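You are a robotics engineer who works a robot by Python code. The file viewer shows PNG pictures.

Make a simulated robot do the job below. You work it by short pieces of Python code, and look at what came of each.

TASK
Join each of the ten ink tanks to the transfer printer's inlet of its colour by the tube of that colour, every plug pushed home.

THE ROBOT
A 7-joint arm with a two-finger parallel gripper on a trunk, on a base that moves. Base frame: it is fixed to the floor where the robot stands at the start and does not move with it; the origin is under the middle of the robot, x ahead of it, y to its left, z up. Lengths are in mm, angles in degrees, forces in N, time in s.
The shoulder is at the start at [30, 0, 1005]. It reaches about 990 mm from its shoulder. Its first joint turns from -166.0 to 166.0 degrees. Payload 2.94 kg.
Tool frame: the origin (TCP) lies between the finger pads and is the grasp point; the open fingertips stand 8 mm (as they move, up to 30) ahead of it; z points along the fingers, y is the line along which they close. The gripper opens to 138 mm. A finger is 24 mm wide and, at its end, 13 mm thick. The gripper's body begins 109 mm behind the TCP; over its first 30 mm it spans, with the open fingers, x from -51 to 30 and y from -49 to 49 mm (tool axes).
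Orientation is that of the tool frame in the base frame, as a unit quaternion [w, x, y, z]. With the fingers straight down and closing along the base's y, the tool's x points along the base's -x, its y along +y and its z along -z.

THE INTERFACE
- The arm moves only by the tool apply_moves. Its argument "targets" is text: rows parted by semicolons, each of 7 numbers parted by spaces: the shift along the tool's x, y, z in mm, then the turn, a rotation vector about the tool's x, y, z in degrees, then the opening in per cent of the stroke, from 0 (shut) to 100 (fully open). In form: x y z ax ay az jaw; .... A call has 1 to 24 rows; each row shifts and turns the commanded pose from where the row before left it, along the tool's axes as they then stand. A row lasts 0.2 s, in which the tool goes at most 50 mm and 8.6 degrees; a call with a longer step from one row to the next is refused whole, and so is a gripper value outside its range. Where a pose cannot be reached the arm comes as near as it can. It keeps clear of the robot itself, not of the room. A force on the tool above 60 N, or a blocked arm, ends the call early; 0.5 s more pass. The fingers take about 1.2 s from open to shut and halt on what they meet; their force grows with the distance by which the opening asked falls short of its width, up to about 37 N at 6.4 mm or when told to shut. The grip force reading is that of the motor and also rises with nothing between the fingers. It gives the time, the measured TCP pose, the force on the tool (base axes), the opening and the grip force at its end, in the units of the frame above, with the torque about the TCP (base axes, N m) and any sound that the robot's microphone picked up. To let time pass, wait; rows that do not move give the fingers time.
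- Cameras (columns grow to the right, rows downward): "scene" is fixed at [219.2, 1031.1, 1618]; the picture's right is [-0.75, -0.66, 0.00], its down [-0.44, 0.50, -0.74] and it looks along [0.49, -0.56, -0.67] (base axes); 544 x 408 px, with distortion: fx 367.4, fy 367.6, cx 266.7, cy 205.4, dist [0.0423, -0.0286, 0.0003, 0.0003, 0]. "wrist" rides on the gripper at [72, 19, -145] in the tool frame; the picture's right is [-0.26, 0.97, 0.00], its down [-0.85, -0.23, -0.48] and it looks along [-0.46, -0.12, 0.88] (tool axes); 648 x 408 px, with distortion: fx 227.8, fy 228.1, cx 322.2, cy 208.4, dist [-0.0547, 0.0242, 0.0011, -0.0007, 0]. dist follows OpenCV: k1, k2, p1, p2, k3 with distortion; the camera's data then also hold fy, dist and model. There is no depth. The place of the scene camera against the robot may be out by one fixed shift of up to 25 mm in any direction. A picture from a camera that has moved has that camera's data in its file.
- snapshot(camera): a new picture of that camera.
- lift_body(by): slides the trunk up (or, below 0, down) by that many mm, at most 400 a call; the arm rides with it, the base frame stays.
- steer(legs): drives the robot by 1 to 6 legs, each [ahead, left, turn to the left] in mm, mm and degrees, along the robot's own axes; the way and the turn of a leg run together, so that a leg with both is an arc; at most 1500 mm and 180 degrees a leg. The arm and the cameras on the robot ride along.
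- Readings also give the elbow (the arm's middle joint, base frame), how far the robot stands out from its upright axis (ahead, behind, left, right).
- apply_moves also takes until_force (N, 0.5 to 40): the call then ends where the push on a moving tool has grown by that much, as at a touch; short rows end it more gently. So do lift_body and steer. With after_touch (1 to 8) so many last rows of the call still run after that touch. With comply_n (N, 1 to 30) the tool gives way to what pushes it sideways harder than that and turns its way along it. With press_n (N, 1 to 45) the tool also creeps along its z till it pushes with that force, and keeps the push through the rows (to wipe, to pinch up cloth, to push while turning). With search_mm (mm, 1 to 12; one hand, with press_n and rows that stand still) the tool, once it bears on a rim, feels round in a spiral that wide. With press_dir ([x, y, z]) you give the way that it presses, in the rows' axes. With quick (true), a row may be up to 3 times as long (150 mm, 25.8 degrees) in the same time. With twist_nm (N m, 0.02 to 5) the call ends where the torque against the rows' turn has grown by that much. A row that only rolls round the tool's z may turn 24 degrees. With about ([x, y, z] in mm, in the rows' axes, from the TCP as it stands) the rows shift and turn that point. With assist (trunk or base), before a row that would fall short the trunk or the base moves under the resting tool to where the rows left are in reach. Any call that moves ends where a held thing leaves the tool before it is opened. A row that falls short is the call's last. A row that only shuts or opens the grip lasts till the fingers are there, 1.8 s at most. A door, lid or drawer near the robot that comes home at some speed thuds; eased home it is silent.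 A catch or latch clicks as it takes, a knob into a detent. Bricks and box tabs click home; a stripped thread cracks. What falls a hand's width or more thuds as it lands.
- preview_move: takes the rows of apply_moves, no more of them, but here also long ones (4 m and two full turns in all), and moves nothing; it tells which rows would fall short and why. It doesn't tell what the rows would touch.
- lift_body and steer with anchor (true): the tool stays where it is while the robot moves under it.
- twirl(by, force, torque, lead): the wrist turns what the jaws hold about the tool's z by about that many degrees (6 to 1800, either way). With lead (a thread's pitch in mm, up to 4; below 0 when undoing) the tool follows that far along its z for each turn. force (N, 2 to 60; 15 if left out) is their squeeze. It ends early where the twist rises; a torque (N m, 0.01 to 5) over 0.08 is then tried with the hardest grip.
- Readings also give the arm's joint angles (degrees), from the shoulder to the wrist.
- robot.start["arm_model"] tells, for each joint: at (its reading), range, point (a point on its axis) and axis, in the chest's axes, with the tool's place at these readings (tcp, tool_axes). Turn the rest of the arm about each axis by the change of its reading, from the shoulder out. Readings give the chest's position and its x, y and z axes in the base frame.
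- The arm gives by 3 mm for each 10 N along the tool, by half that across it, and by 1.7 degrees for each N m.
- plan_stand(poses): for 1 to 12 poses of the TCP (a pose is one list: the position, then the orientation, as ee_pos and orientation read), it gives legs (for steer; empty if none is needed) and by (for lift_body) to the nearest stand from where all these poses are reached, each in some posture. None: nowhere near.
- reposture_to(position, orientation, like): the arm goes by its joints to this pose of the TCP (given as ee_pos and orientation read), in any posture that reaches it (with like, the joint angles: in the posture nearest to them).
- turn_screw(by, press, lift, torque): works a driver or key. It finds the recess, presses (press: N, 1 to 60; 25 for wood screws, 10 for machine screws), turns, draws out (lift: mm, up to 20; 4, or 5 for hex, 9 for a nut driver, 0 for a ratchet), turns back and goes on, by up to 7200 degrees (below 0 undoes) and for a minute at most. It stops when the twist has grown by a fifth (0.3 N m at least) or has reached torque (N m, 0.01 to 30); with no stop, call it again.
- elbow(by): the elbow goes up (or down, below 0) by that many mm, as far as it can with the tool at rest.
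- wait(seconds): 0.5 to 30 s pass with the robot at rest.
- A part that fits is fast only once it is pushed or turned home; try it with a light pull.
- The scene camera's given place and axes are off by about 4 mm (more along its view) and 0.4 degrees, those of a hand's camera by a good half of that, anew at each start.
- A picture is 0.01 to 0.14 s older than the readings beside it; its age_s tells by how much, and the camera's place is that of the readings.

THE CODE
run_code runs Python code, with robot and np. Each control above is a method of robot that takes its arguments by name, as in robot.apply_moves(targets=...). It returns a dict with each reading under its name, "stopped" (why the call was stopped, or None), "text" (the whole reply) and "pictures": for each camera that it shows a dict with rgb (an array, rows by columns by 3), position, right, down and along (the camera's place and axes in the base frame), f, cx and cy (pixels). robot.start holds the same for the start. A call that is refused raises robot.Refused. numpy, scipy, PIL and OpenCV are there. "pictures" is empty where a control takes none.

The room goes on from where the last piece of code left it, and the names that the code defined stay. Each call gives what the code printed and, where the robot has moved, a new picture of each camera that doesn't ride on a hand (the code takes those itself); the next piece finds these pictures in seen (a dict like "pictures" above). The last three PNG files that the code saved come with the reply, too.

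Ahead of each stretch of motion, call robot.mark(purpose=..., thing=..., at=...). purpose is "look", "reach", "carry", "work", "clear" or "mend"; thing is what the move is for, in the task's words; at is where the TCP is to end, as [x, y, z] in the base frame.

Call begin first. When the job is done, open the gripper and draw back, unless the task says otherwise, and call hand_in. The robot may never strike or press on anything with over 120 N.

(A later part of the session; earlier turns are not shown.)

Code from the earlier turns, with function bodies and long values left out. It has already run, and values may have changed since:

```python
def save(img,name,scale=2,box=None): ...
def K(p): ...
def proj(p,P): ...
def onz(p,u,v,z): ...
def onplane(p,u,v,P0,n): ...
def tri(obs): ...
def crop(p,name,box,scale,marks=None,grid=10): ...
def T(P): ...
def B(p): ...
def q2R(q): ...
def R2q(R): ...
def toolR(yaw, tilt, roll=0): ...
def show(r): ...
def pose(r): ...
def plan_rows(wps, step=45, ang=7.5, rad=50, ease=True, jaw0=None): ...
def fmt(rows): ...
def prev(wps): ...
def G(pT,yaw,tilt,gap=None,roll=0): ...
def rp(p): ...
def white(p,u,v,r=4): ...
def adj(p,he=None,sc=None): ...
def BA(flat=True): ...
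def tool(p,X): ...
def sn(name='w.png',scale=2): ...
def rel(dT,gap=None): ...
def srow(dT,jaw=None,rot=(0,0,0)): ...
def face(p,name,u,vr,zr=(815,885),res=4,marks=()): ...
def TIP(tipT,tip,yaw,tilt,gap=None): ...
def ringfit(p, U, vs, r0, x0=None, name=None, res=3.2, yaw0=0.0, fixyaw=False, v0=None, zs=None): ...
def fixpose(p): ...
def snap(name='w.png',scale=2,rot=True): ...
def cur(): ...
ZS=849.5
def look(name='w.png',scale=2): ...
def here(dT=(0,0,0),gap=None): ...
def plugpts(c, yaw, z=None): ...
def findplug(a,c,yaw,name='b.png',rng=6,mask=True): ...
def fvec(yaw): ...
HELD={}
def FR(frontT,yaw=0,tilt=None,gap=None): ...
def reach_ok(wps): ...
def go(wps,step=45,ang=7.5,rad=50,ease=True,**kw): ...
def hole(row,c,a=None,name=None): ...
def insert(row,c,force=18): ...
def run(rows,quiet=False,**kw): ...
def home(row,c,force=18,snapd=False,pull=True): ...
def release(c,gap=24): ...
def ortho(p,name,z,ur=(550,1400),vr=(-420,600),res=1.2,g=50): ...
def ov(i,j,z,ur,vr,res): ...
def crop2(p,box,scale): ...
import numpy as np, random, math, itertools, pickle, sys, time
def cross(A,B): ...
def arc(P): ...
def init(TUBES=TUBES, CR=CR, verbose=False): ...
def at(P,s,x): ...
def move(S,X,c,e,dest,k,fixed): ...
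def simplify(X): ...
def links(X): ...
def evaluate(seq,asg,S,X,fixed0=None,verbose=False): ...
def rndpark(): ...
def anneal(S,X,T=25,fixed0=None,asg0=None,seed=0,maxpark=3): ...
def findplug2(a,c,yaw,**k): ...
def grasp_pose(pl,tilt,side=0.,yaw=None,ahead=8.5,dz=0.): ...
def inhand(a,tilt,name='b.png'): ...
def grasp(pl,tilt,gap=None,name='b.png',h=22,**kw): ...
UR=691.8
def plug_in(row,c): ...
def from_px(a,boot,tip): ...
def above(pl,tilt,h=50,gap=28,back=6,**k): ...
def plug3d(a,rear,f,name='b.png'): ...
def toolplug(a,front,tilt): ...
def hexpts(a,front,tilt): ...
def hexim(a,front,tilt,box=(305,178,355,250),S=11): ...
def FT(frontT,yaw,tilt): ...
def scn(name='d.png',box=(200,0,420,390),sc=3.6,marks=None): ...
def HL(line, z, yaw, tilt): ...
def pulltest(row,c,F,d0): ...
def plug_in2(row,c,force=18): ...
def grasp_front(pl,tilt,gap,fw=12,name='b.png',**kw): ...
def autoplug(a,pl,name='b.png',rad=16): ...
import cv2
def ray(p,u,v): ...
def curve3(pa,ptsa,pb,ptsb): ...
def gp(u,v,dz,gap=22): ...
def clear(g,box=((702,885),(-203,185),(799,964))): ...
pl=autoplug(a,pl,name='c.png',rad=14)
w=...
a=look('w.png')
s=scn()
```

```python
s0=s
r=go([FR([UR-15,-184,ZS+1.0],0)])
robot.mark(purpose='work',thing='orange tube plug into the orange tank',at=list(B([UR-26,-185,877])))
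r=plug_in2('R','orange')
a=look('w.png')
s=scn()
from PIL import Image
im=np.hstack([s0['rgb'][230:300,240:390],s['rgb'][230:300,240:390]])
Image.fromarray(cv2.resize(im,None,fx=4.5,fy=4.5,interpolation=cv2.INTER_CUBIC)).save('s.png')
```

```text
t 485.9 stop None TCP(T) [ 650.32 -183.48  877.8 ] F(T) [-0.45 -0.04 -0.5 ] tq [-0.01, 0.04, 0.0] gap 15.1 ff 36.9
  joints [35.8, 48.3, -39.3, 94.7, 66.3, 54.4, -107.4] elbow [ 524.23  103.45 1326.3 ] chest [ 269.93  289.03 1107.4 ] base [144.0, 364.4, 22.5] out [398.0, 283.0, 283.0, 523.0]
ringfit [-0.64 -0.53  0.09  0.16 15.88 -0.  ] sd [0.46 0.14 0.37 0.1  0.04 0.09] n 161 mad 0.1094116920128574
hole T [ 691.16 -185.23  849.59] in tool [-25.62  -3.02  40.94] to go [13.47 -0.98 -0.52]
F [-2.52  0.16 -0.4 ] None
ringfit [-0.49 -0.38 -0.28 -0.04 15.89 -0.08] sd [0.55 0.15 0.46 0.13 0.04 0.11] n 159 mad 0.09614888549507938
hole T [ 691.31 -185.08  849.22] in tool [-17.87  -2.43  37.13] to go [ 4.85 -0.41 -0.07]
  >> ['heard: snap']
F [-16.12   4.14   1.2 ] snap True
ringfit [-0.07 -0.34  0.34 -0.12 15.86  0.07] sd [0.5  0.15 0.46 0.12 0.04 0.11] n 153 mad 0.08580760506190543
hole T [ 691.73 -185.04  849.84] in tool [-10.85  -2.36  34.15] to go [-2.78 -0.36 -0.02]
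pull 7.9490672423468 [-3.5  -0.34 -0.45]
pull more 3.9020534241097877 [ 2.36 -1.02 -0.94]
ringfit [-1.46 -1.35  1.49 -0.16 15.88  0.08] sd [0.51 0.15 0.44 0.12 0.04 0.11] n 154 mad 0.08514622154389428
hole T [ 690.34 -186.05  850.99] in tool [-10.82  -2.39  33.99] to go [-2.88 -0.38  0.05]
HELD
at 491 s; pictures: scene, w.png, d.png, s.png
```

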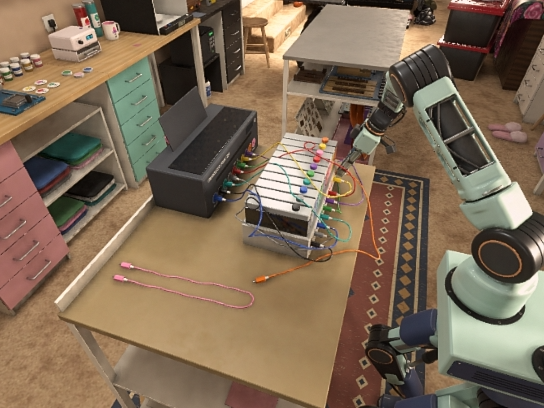

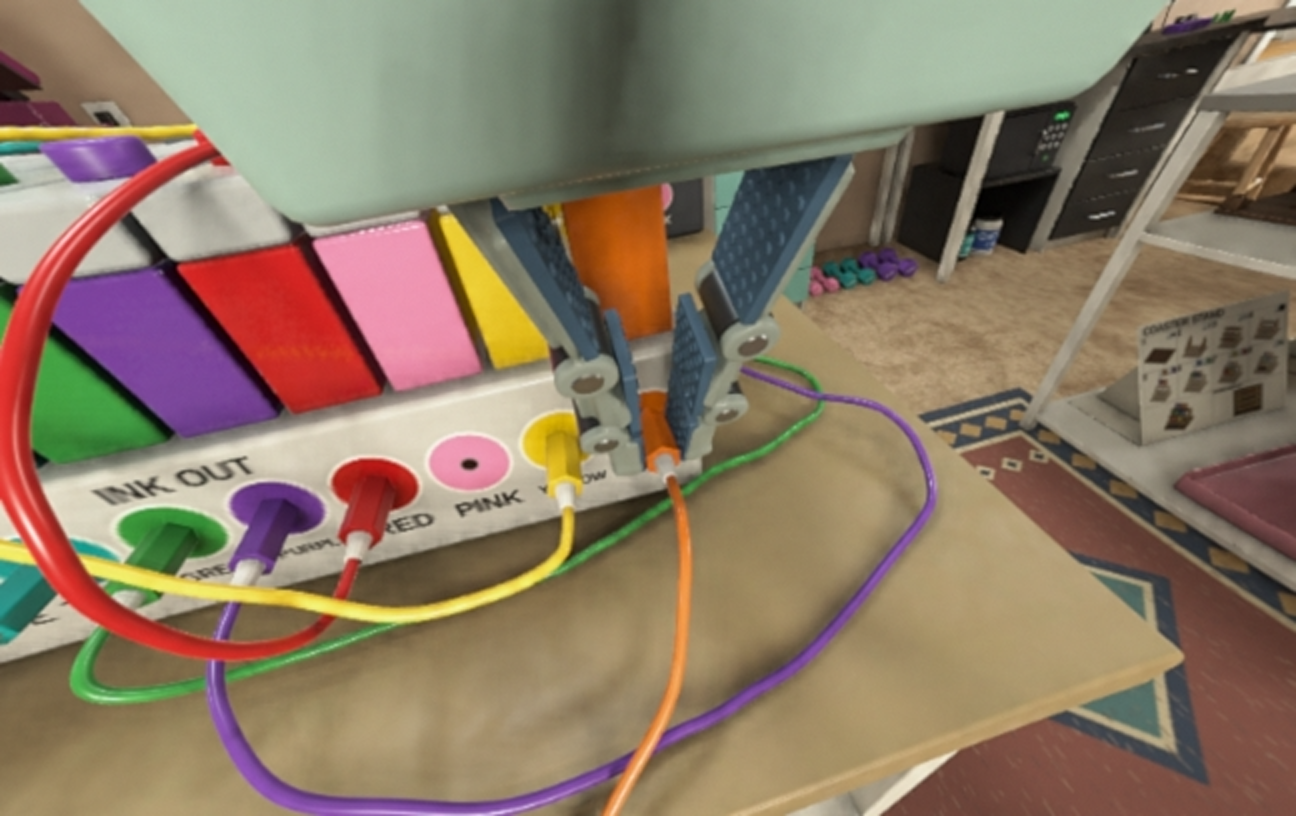

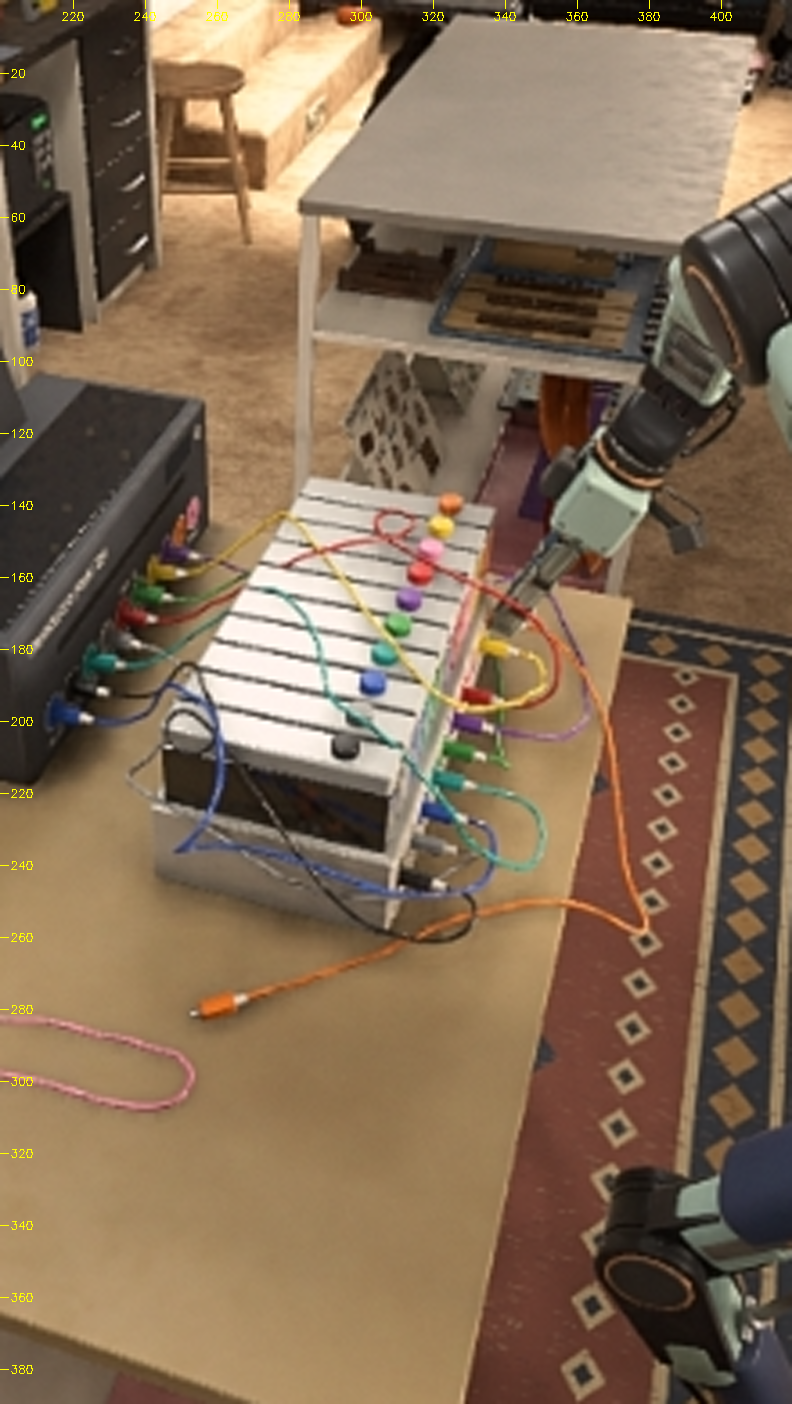

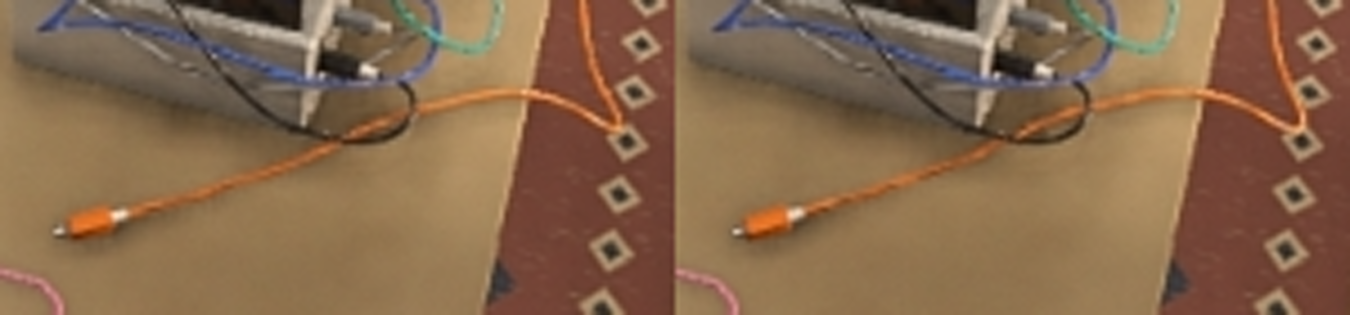

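```python
release('orange')
pl=np.array([1154.7,376,4.5])
robot.mark(purpose='reach',thing='pink tube plug',at=list(B([1147,378,832])))
r=go([here((-12,0,30),24),G([655,-180,1000],0,23,24)],rad=20)
a=look('w2.png')
w=[G([720,-20,1085],0,25,25),G([950,300,1030],3,34,26),above(pl,39,h=35,gap=26,back=12,ahead=14)]
r=go(w,rad=70)
a=look('w.png')
pl=autoplug(a,pl,name='c.png',rad=12); print(pl)
```

```text
t 492.8 stop None TCP(T) [ 646.39 -181.99 1021.  ] F(T) [ 0.71  0.15 -1.  ] tq [0.0, -0.01, -0.02] gap 23.6 ff 0.1
  joints [31.2, 36.7, -47.5, 89.3, 53.6, 66.5, -94.1] elbow [ 485.5   148.01 1385.4 ] chest [ 269.93  288.49 1108.6 ] base [144.0, 364.4, 22.5] out [393.0, 283.0, 283.0, 521.0]
t 497.5 stop None TCP(T) [1132.66  375.54  868.1 ] F(T) [ 0.32 -0.02 -0.2 ] tq [-0.02, -0.03, -0.03] gap 24.7 ff 0.0
  joints [-19.9, 70.7, -34.1, 52.2, 53.2, 28.3, -26.0] elbow [ 635.7   393.52 1200.  ] chest [ 269.99  287.06 1106.9 ] base [144.0, 364.4, 22.5] out [894.0, 283.0, 283.0, 283.0]
boot [1150.17  375.21  807.3 ] yaw 4.5
plug rear [1153.16  375.57    3.  ] score 1.58
[1153.16  375.57    3.  ]
at 498 s; pictures: scene, w2.png, w.png, c.png
```

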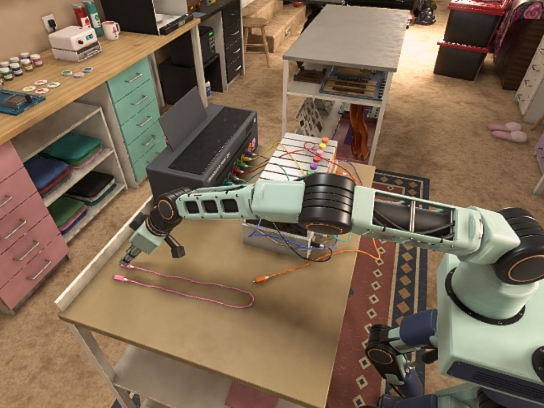

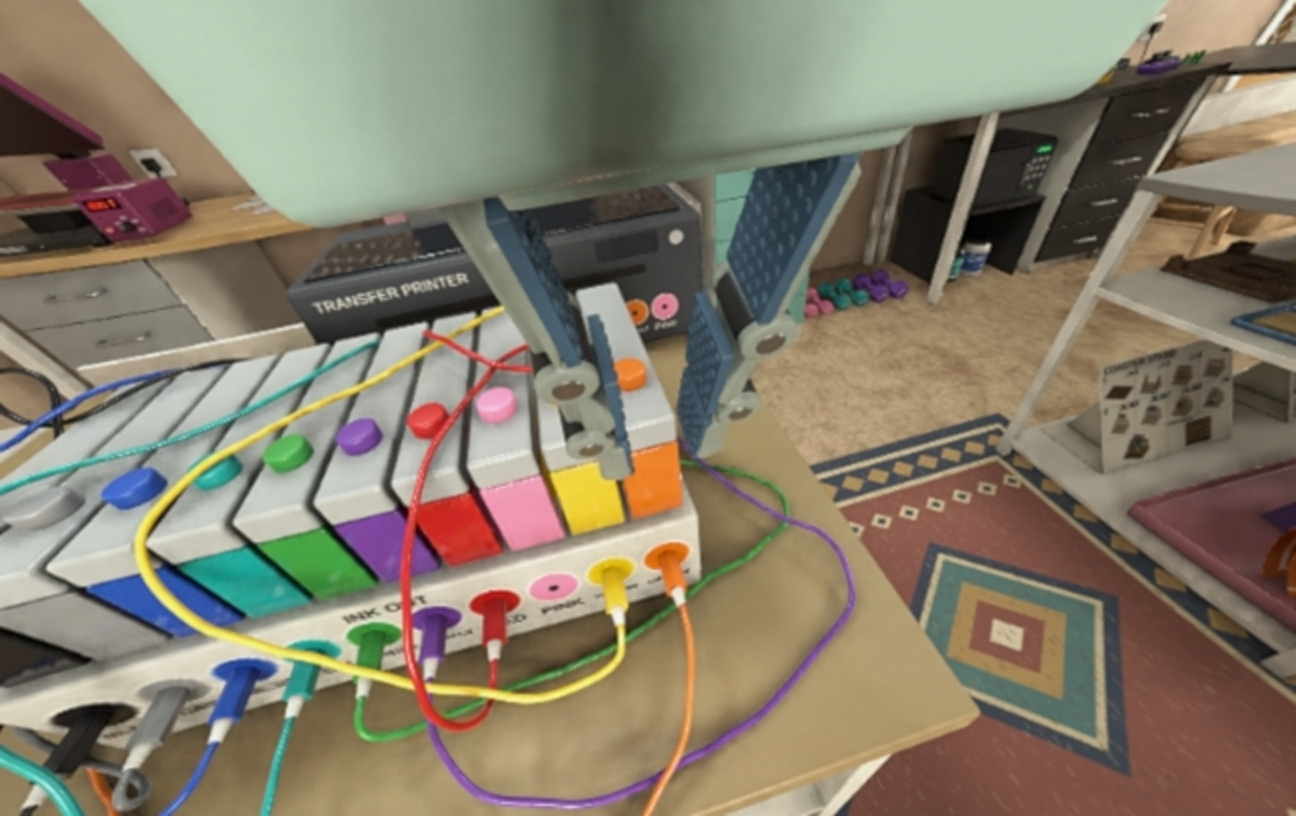

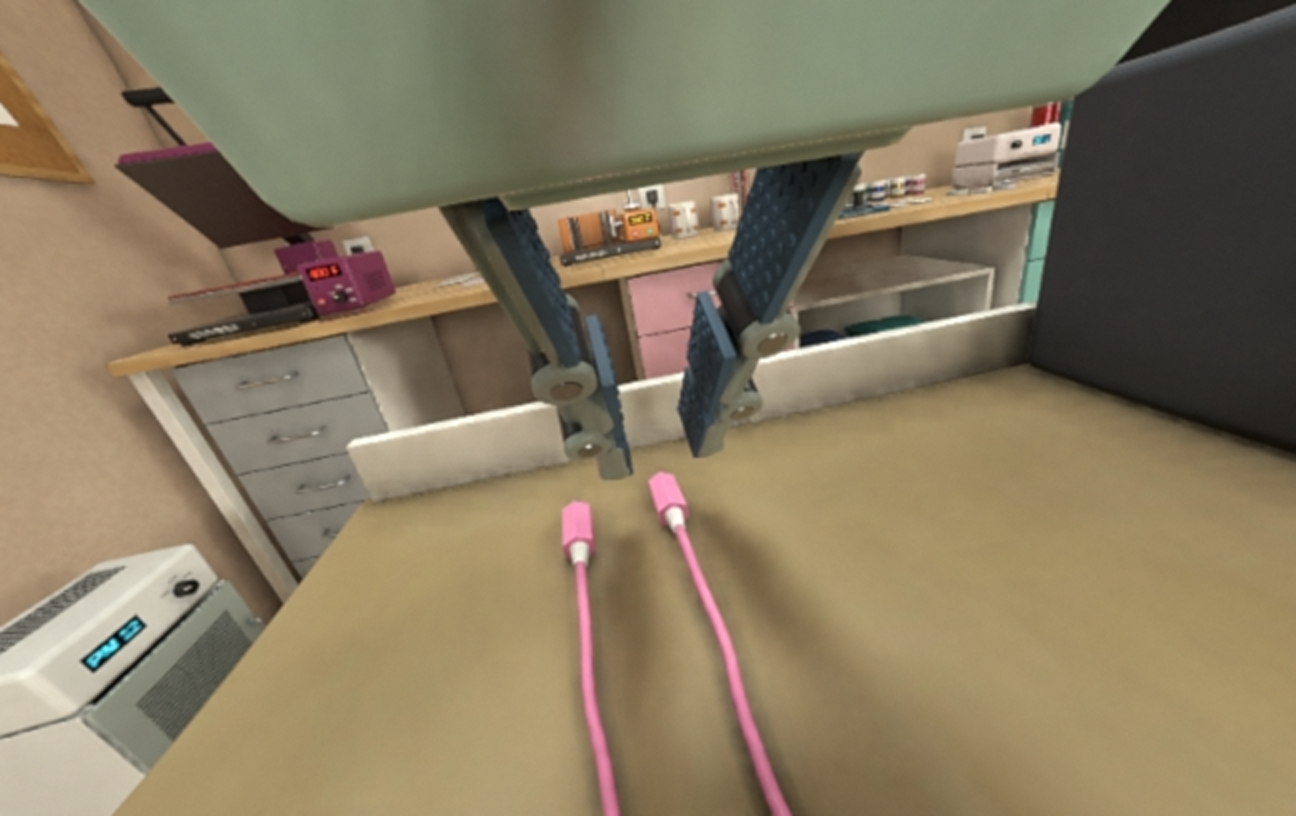

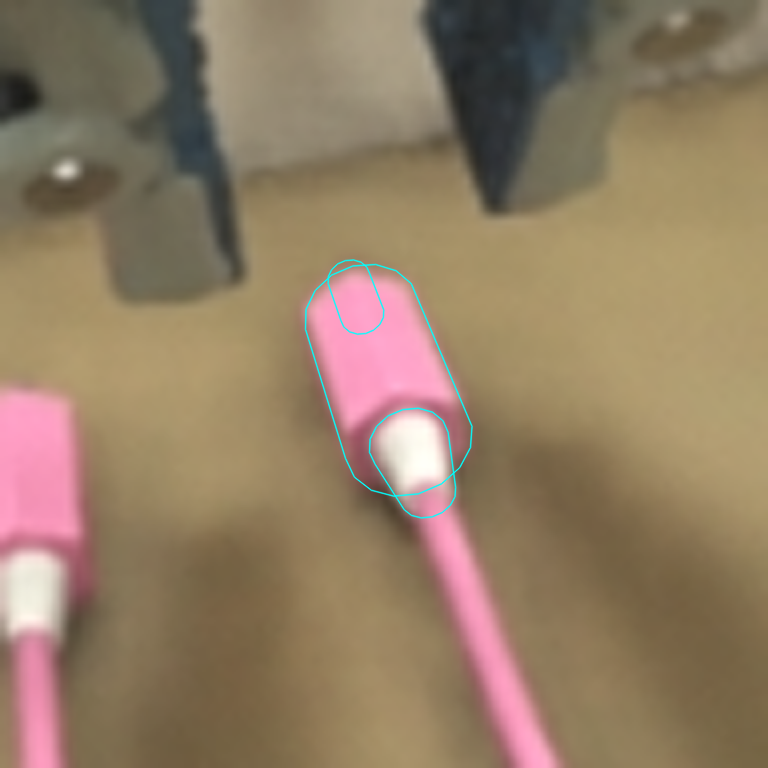

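```python
pl=np.array([1154.0,375.6,3.0])
r=grasp(pl,39,gap=25,dz=-1.8,ahead=14)
print(HELD)
a=look('w.png')
hexim(a,HELD['front'],39)
```

```text
t 499.5 stop None TCP(T) [1147.9   374.56  830.9 ] F(T) [0.41 1.02 1.  ] tq [0.01, 0.02, 0.01] gap 14.8 ff 37.3
  joints [-18.4, 78.0, -36.4, 43.2, 52.0, 29.4, -19.2] elbow [ 647.1   387.29 1155.2 ] chest [ 270.13  287.12 1106.9 ] base [144.0, 364.5, 22.5] out [907.0, 283.0, 283.0, 283.0]
grasp err [ 1.16 -1.12  2.62]
plug rear [1155.72  373.62   -0.07] score 1.64
front in tool [-9.07 -2.69 41.49] yaw diff -3.0
{'tilt': 39, 'front': array([-9.07, -2.  , 41.49])}
at 500 s; pictures: scene, b.png, w.png
```

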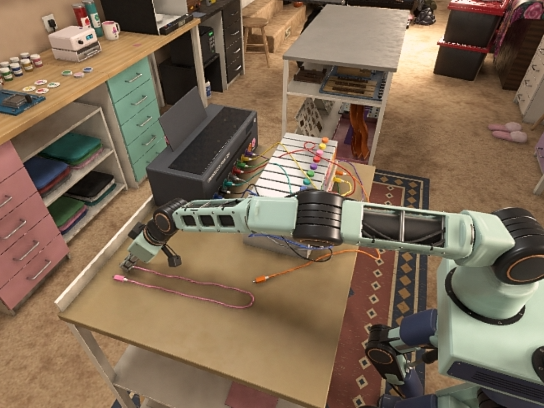

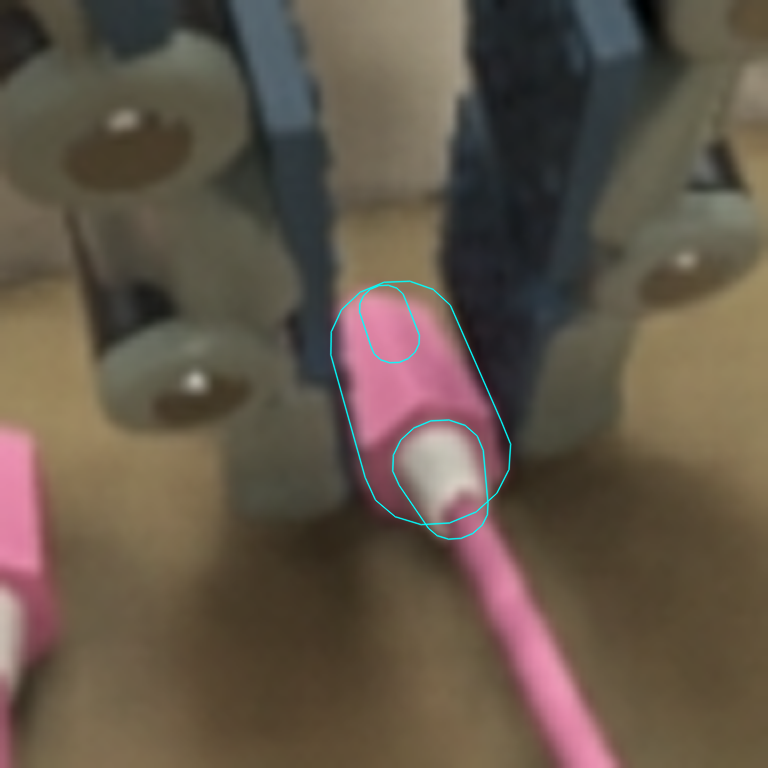

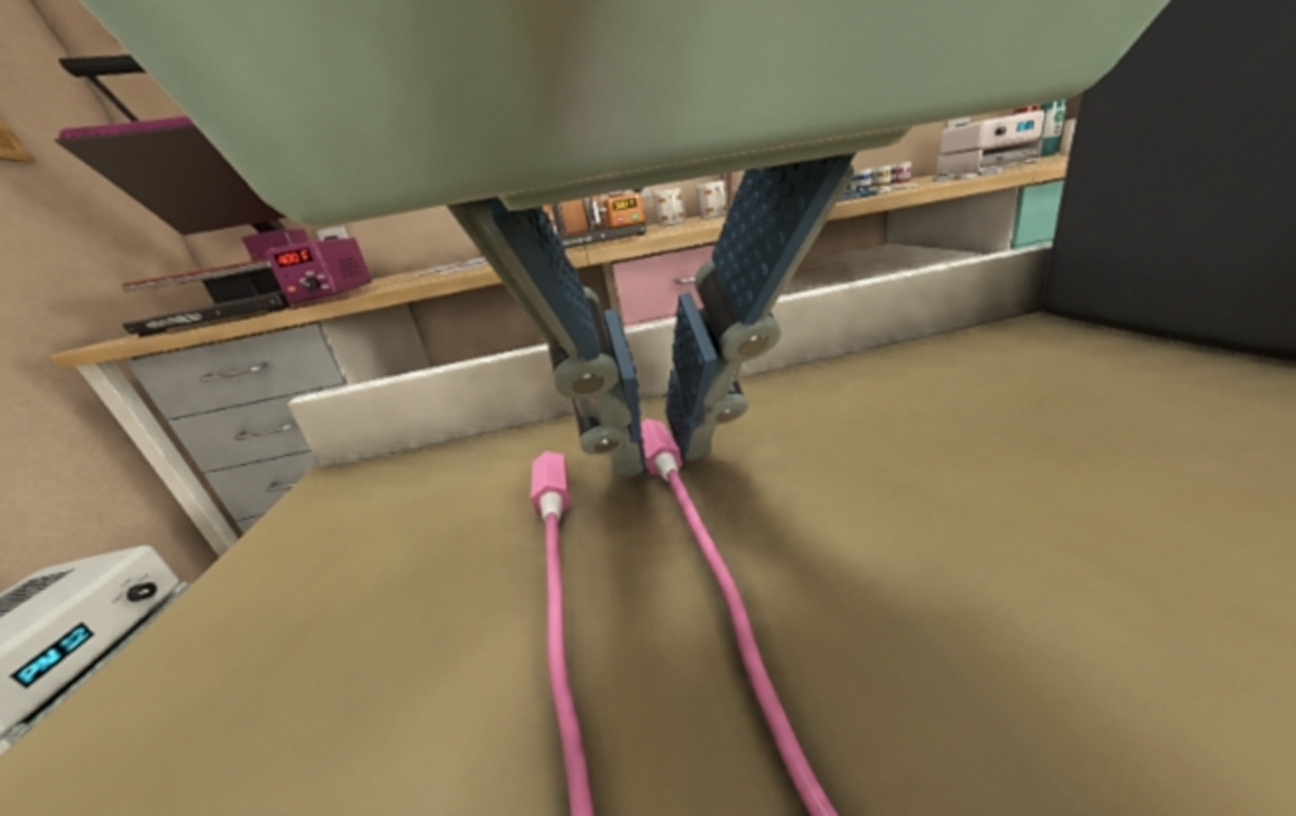

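```python
robot.mark(purpose='carry',thing='pink tube plug to the pink tank',at=list(B([UR-50,-107,880])))
w=[FT([1170,376,862],3,39),FT([1020,374,1030],0,39),FT([765,365,1250],0,35),FT([728,250,1290],-10,32),FT([708,50,1170],-25,35),FT([680,-138,1020],-15,39),FR([UR-24,-132,905],0),FR([UR-20,-107,878],0)]
r=go(w,rad=45)
a=look('w.png')
_=hole('R','pink',a)
crop(a,'c.png',(295,180,365,260),11)
s=scn()
```

```text
t 508.4 stop None TCP(T) [ 636.02 -104.36  902.7 ] F(T) [-0.41  0.06 -0.3 ] tq [-0.01, -0.03, -0.04] gap 14.8 ff 36.7
  joints [-67.6, -47.5, -123.6, 117.5, -4.9, 16.8, -66.5] elbow [ 225.11   18.74 1335.6 ] chest [ 269.91  288.18 1107.3 ] base [144.0, 364.5, 22.5] out [390.0, 283.0, 283.0, 445.0]
ringfit [-0.69 -0.29 -1.28  0.19 15.78  0.23] sd [0.13 0.07 0.09 0.04 0.04 0.03] n 213 mad 0.1461619658122988
hole T [ 691.11 -106.99  848.22] in tool [-8.7  -2.9  75.92] to go [ 21.32  -0.88 -27.03]
at 508 s; pictures: scene, w.png, c.png, d.png
```

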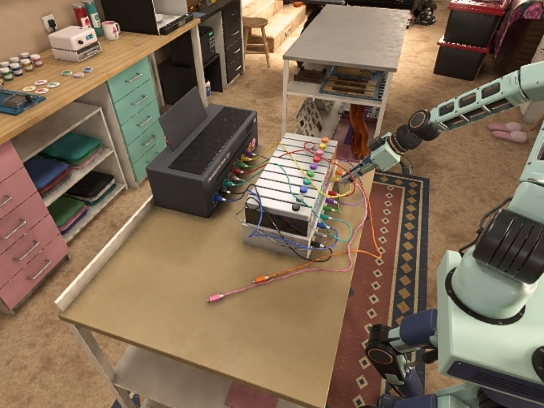

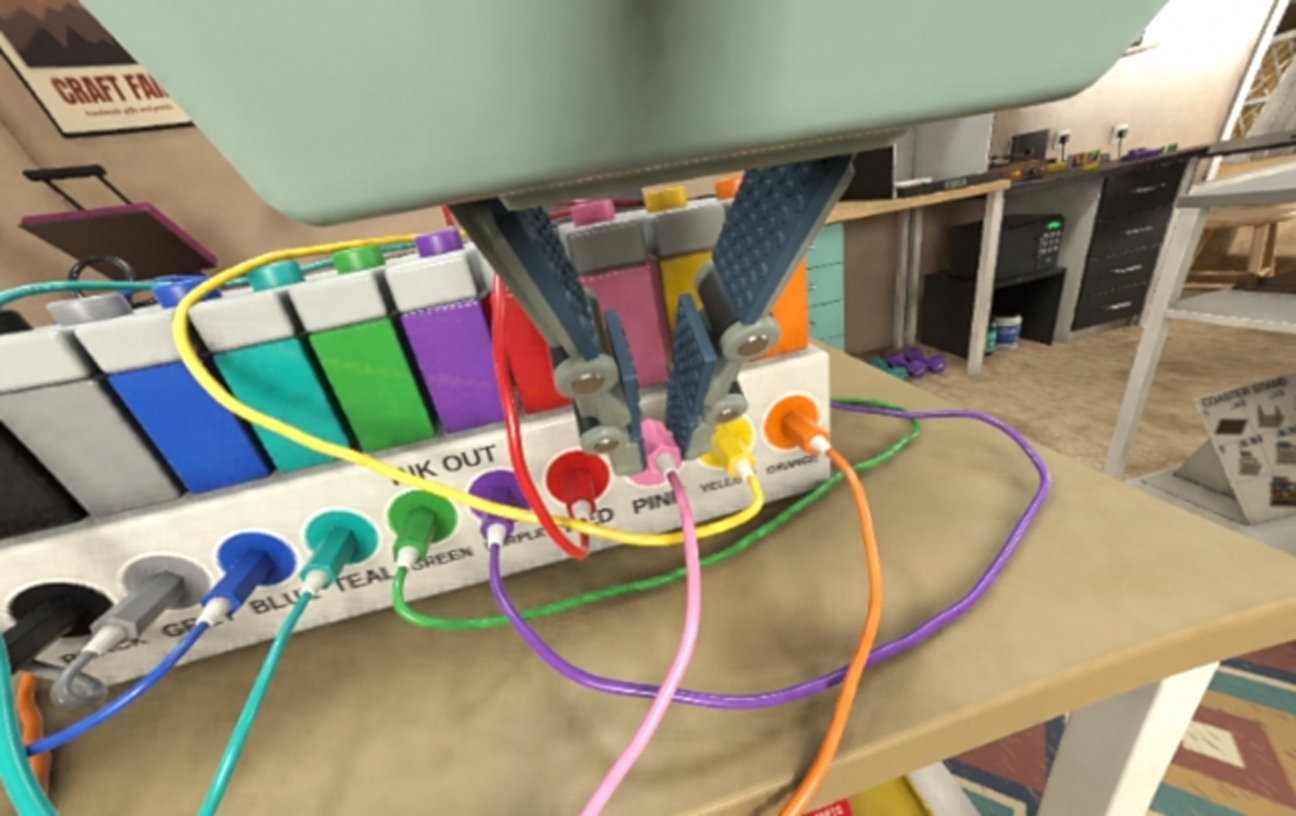

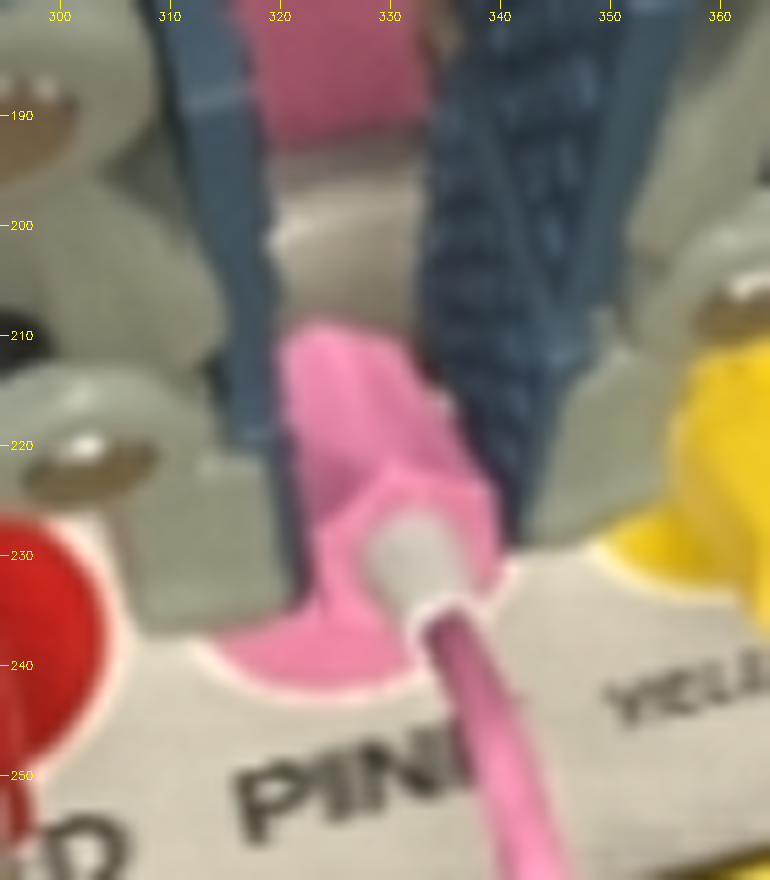

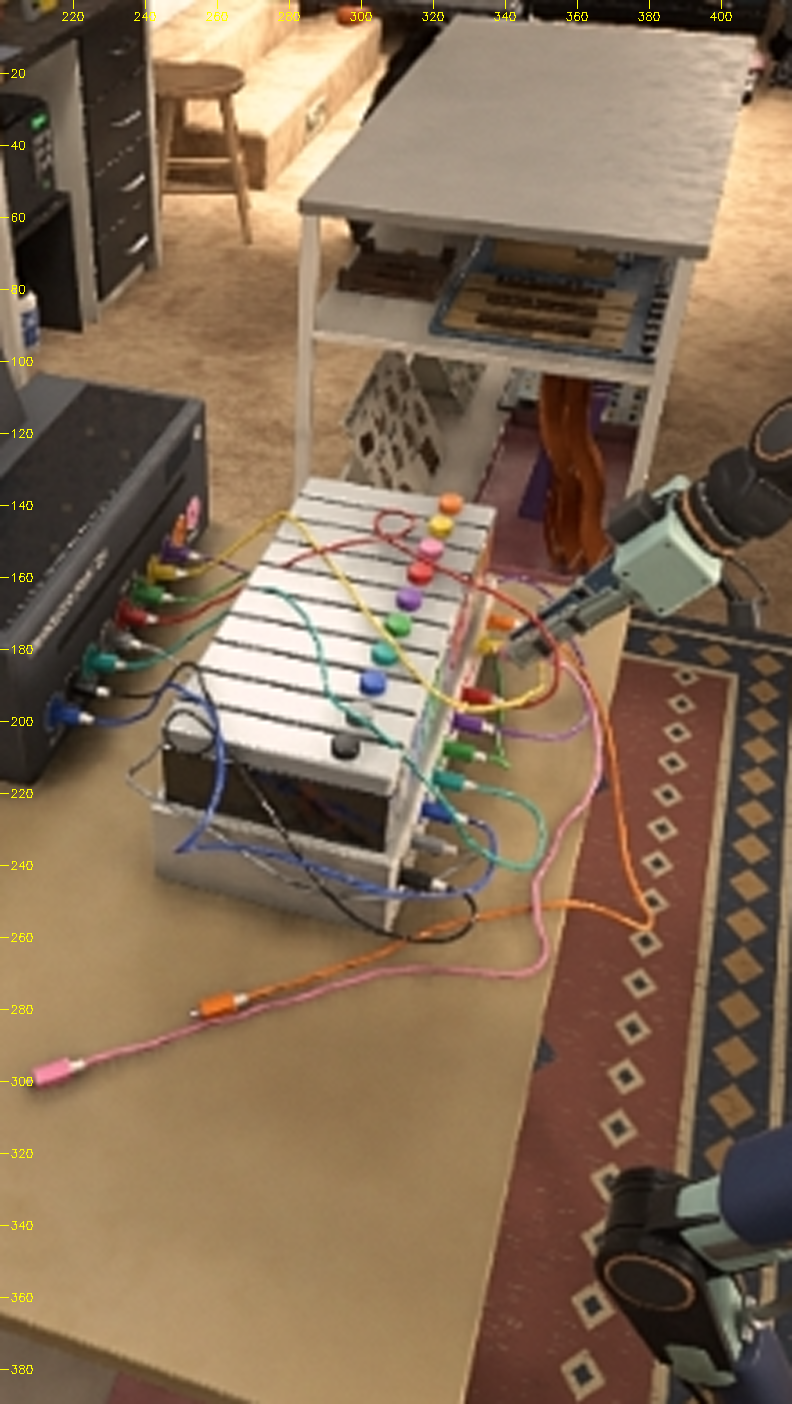

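```python
r=go([FR([UR-14,-107,ZS+0.5],0)])
robot.mark(purpose='work',thing='pink tube plug into the pink tank',at=list(B([UR-33,-106,876])))
r=plug_in2('R','pink')
a=look('w.png')
crop(a,'c.png',(295,180,365,260),11)
```

```text
t 509.0 stop None TCP(T) [ 645.66 -104.8   878.6 ] F(T) [-0.83  0.34  0.2 ] tq [0.02, 0.03, -0.03] gap 14.8 ff 36.8
  joints [-70.7, -50.7, -126.4, 116.8, -6.5, 13.6, -66.6] elbow [ 232.16    4.67 1320.2 ] chest [ 269.74  288.57 1107.4 ] base [144.0, 364.5, 22.5] out [399.0, 283.0, 283.0, 444.0]
ringfit [ 0.36  0.16  0.16  0.29 15.87  0.15] sd [0.17 0.07 0.09 0.06 0.05 0.03] n 162 mad 0.12279993223923036
hole T [ 692.16 -106.54  849.66] in tool [-17.25  -2.79  50.54] to go [12.05 -0.8  -1.85]
F [-0.27  1.19 -0.9 ] None
ringfit [-0.31  0.68 -0.08  0.23 15.89  0.19] sd [0.16 0.07 0.09 0.05 0.05 0.03] n 148 mad 0.11183840636725417
hole T [ 691.49 -106.02  849.42] in tool [-14.7   -1.06  45.08] to go [6.63 0.94 0.75]
  >> ['heard: snap']
F [-15.61   3.29   0.8 ] snap True
ringfit [ 0.58 -0.46 -0.06  0.22 15.86  0.13] sd [0.12 0.07 0.08 0.05 0.04 0.03] n 156 mad 0.10965777617760965
hole T [ 692.38 -107.16  849.44] in tool [-7.33 -1.26 39.25] to go [-2.75  0.74  0.68]
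pull 7.742273991305247 [ 2.05  0.88 -0.77]
ringfit [ 0.5   0.71 -0.88  0.27 15.88  0.19] sd [0.12 0.08 0.08 0.06 0.04 0.03] n 149 mad 0.09939700637895932
hole T [ 692.3  -105.99  848.62] in tool [-7.28 -1.28 39.14] to go [-2.87  0.72  0.7 ]
HELD
at 513 s; pictures: scene, w.png, c.png
```

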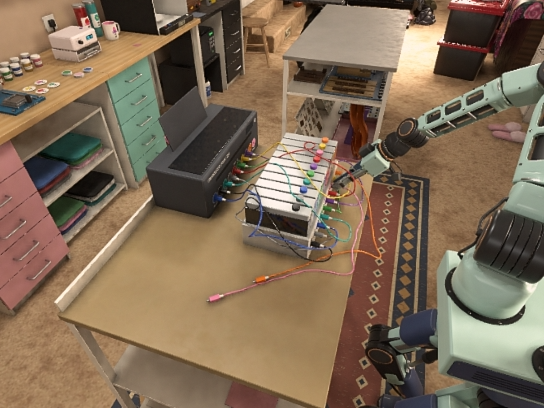

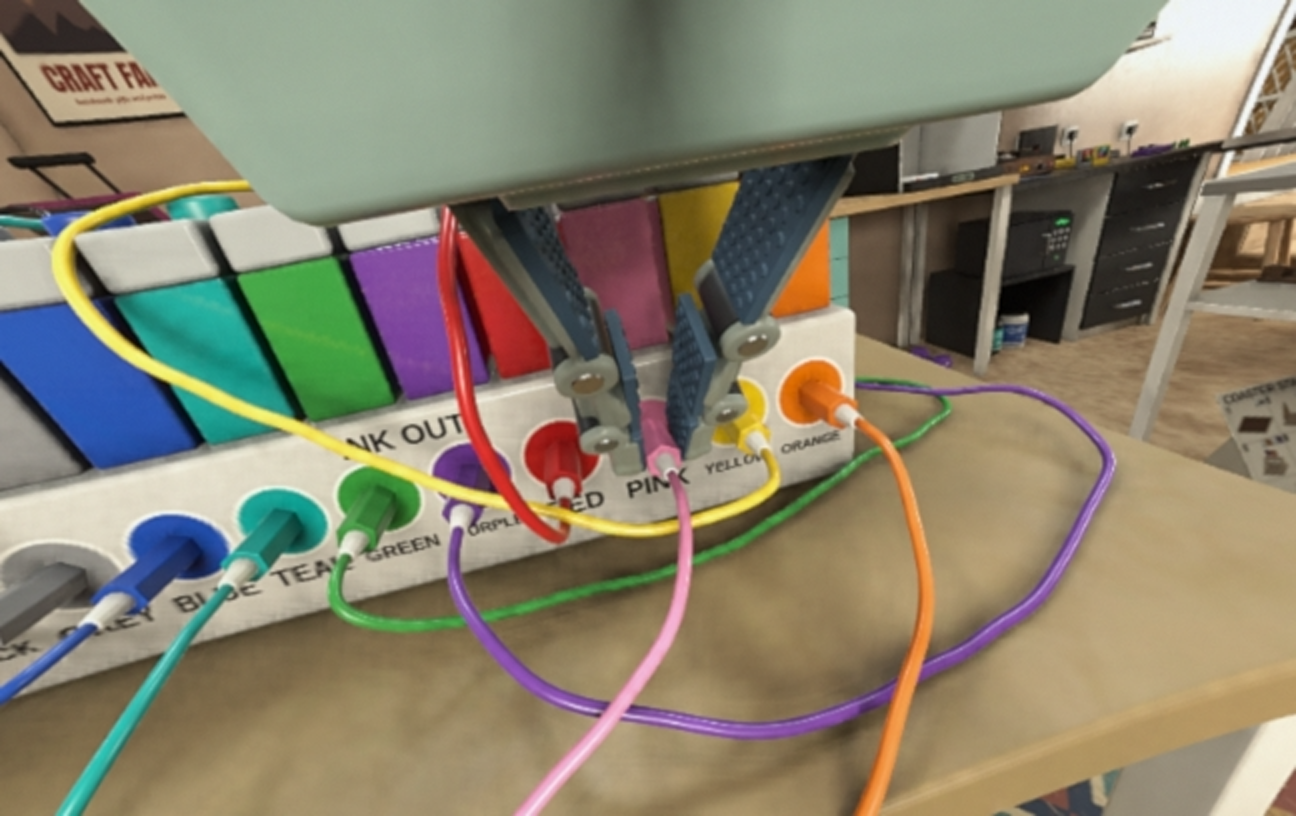

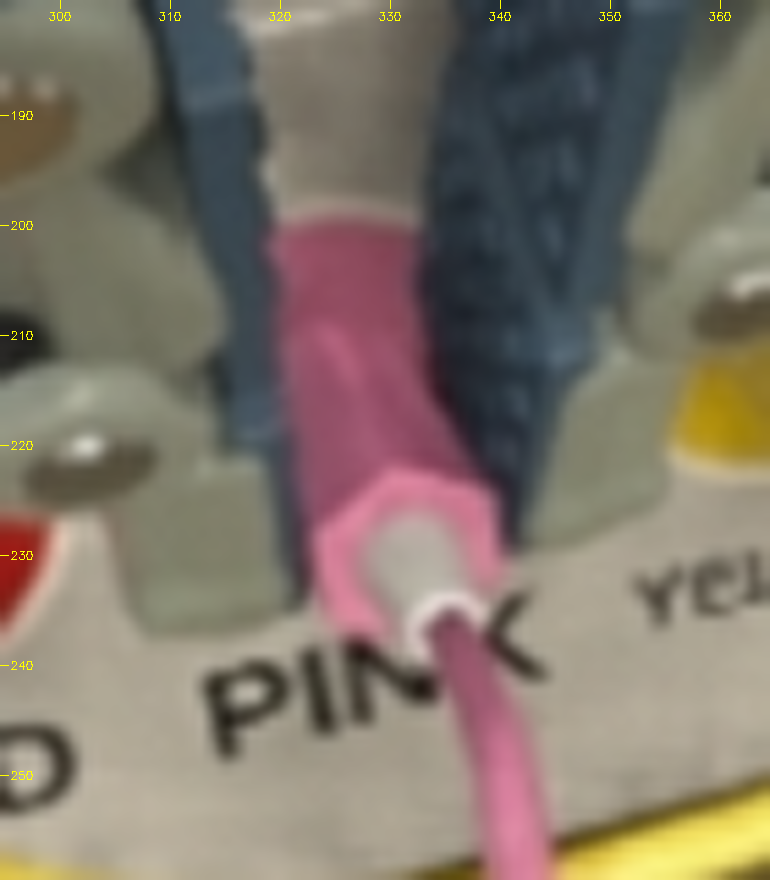

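```python
s=scn()
pl=from_px(s,(221.3,295.6),(208.5,299.6)); print(pl)
crop(s,'s.png',(195,265,285,315),11)
release('pink')
r=go([here((-14,-2,22),24),G([640,-125,960],0,36,24),G([680,-100,1060],0,28,25)],rad=30)
a=look('w.png')
prev([G([780,150,1070],15,20,26),above(pl,15,h=40,gap=26)])
```

```text
from px [876.9  388.04] 39.58378121821409 len 33.94280262219374
[876.9  388.04  39.58]
t 515.7 stop None TCP(T) [ 666.39 -101.53 1084.7 ] F(T) [ 0.09 -0.04 -0.1 ] tq [0.0, 0.03, 0.03] gap 24.8 ff 0.0
  joints [-72.2, -26.2, -117.0, 100.7, -2.5, 47.8, -49.5] elbow [ 280.28  113.9  1423.6 ] chest [ 269.09  288.29 1106.6 ] base [144.0, 364.4, 22.5] out [417.0, 283.0, 283.0, 445.0]
preview: every row is in reach
at 516 s; pictures: scene, d.png, s.png, w.png
```

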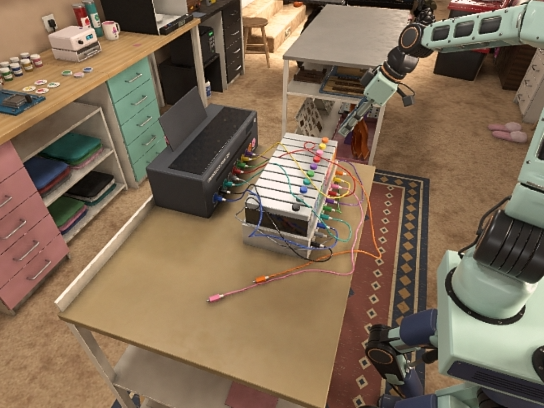

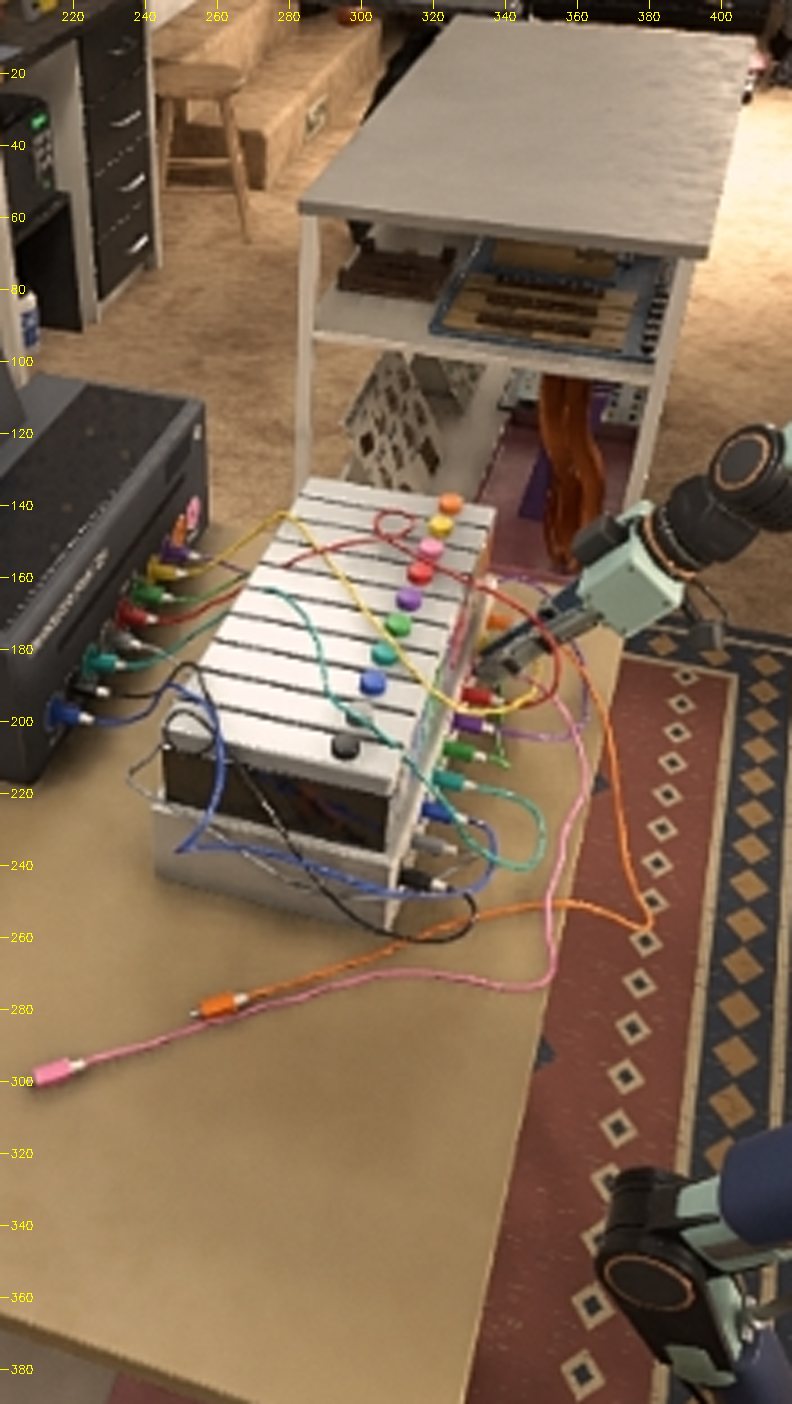

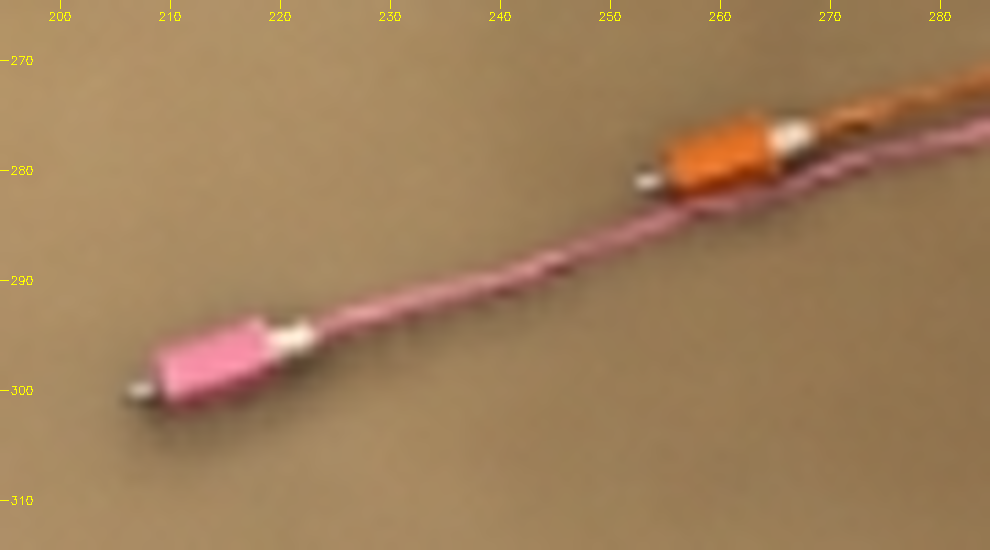

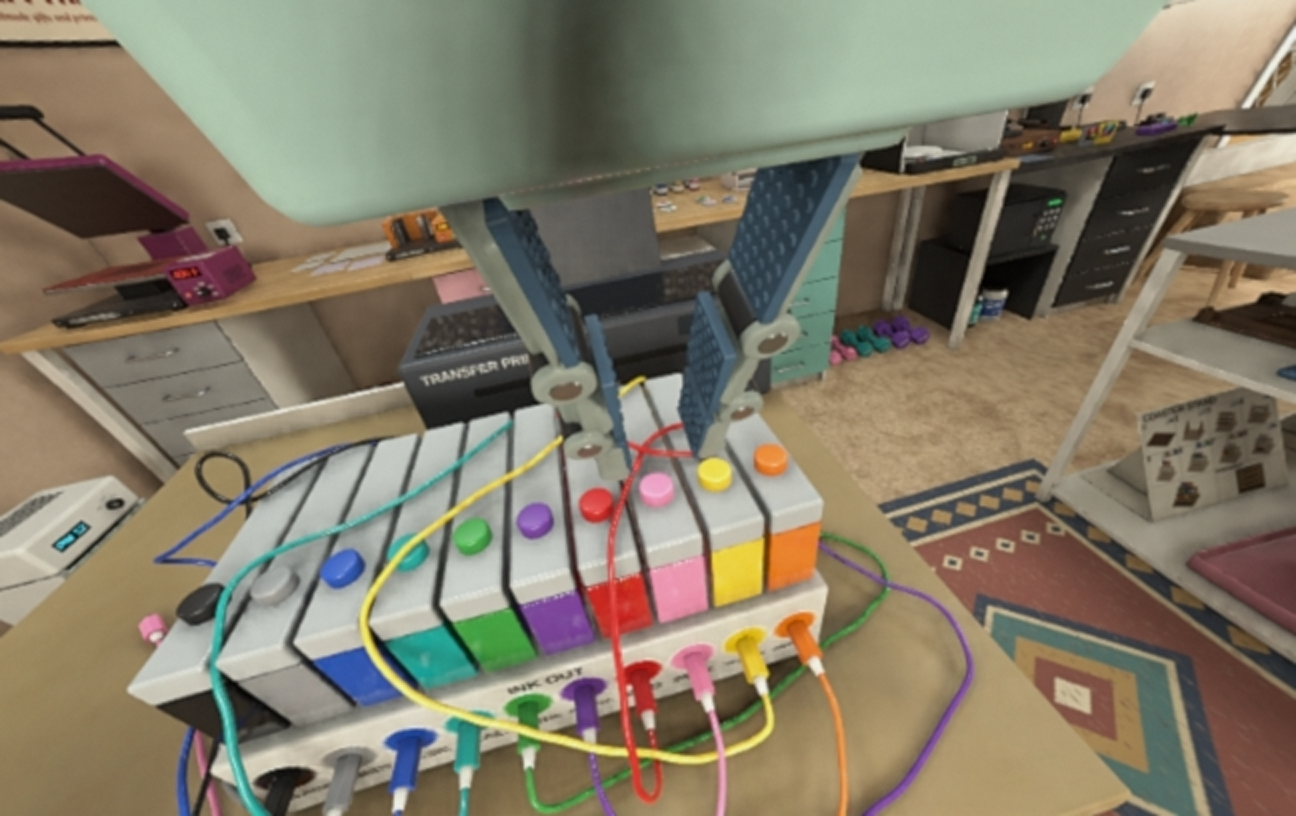

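```python
robot.mark(purpose='reach',thing='pink tube, loose plug',at=list(B([880,391,833])))
r=go([G([780,150,1070],15,20,26),G([860,360,980],34,15,26),above(pl,15,h=38,gap=26,back=5)],rad=70)
a=look('w.png')
pl=autoplug(a,pl,name='c.png',rad=14); print(pl)
```

```text
t 519.5 stop None TCP(T) [871.9  385.77 873.9 ] F(T) [-0.05  0.67  0.4 ] tq [-0.01, 0.0, 0.01] gap 24.8 ff 0.0
  joints [-146.5, -55.6, -122.3, 96.7, -54.7, 44.9, 4.5] elbow [ 574.28  144.06 1295.7 ] chest [ 269.37  288.18 1106.2 ] base [144.0, 364.5, 22.5] out [634.0, 283.0, 283.0, 283.0]
boot [874.27 383.9  807.3 ] yaw 37.58378121821409
plug rear [877.09 385.64  40.58] score 1.59
[877.09 385.64  40.58]
at 520 s; pictures: scene, w.png, c.png
```

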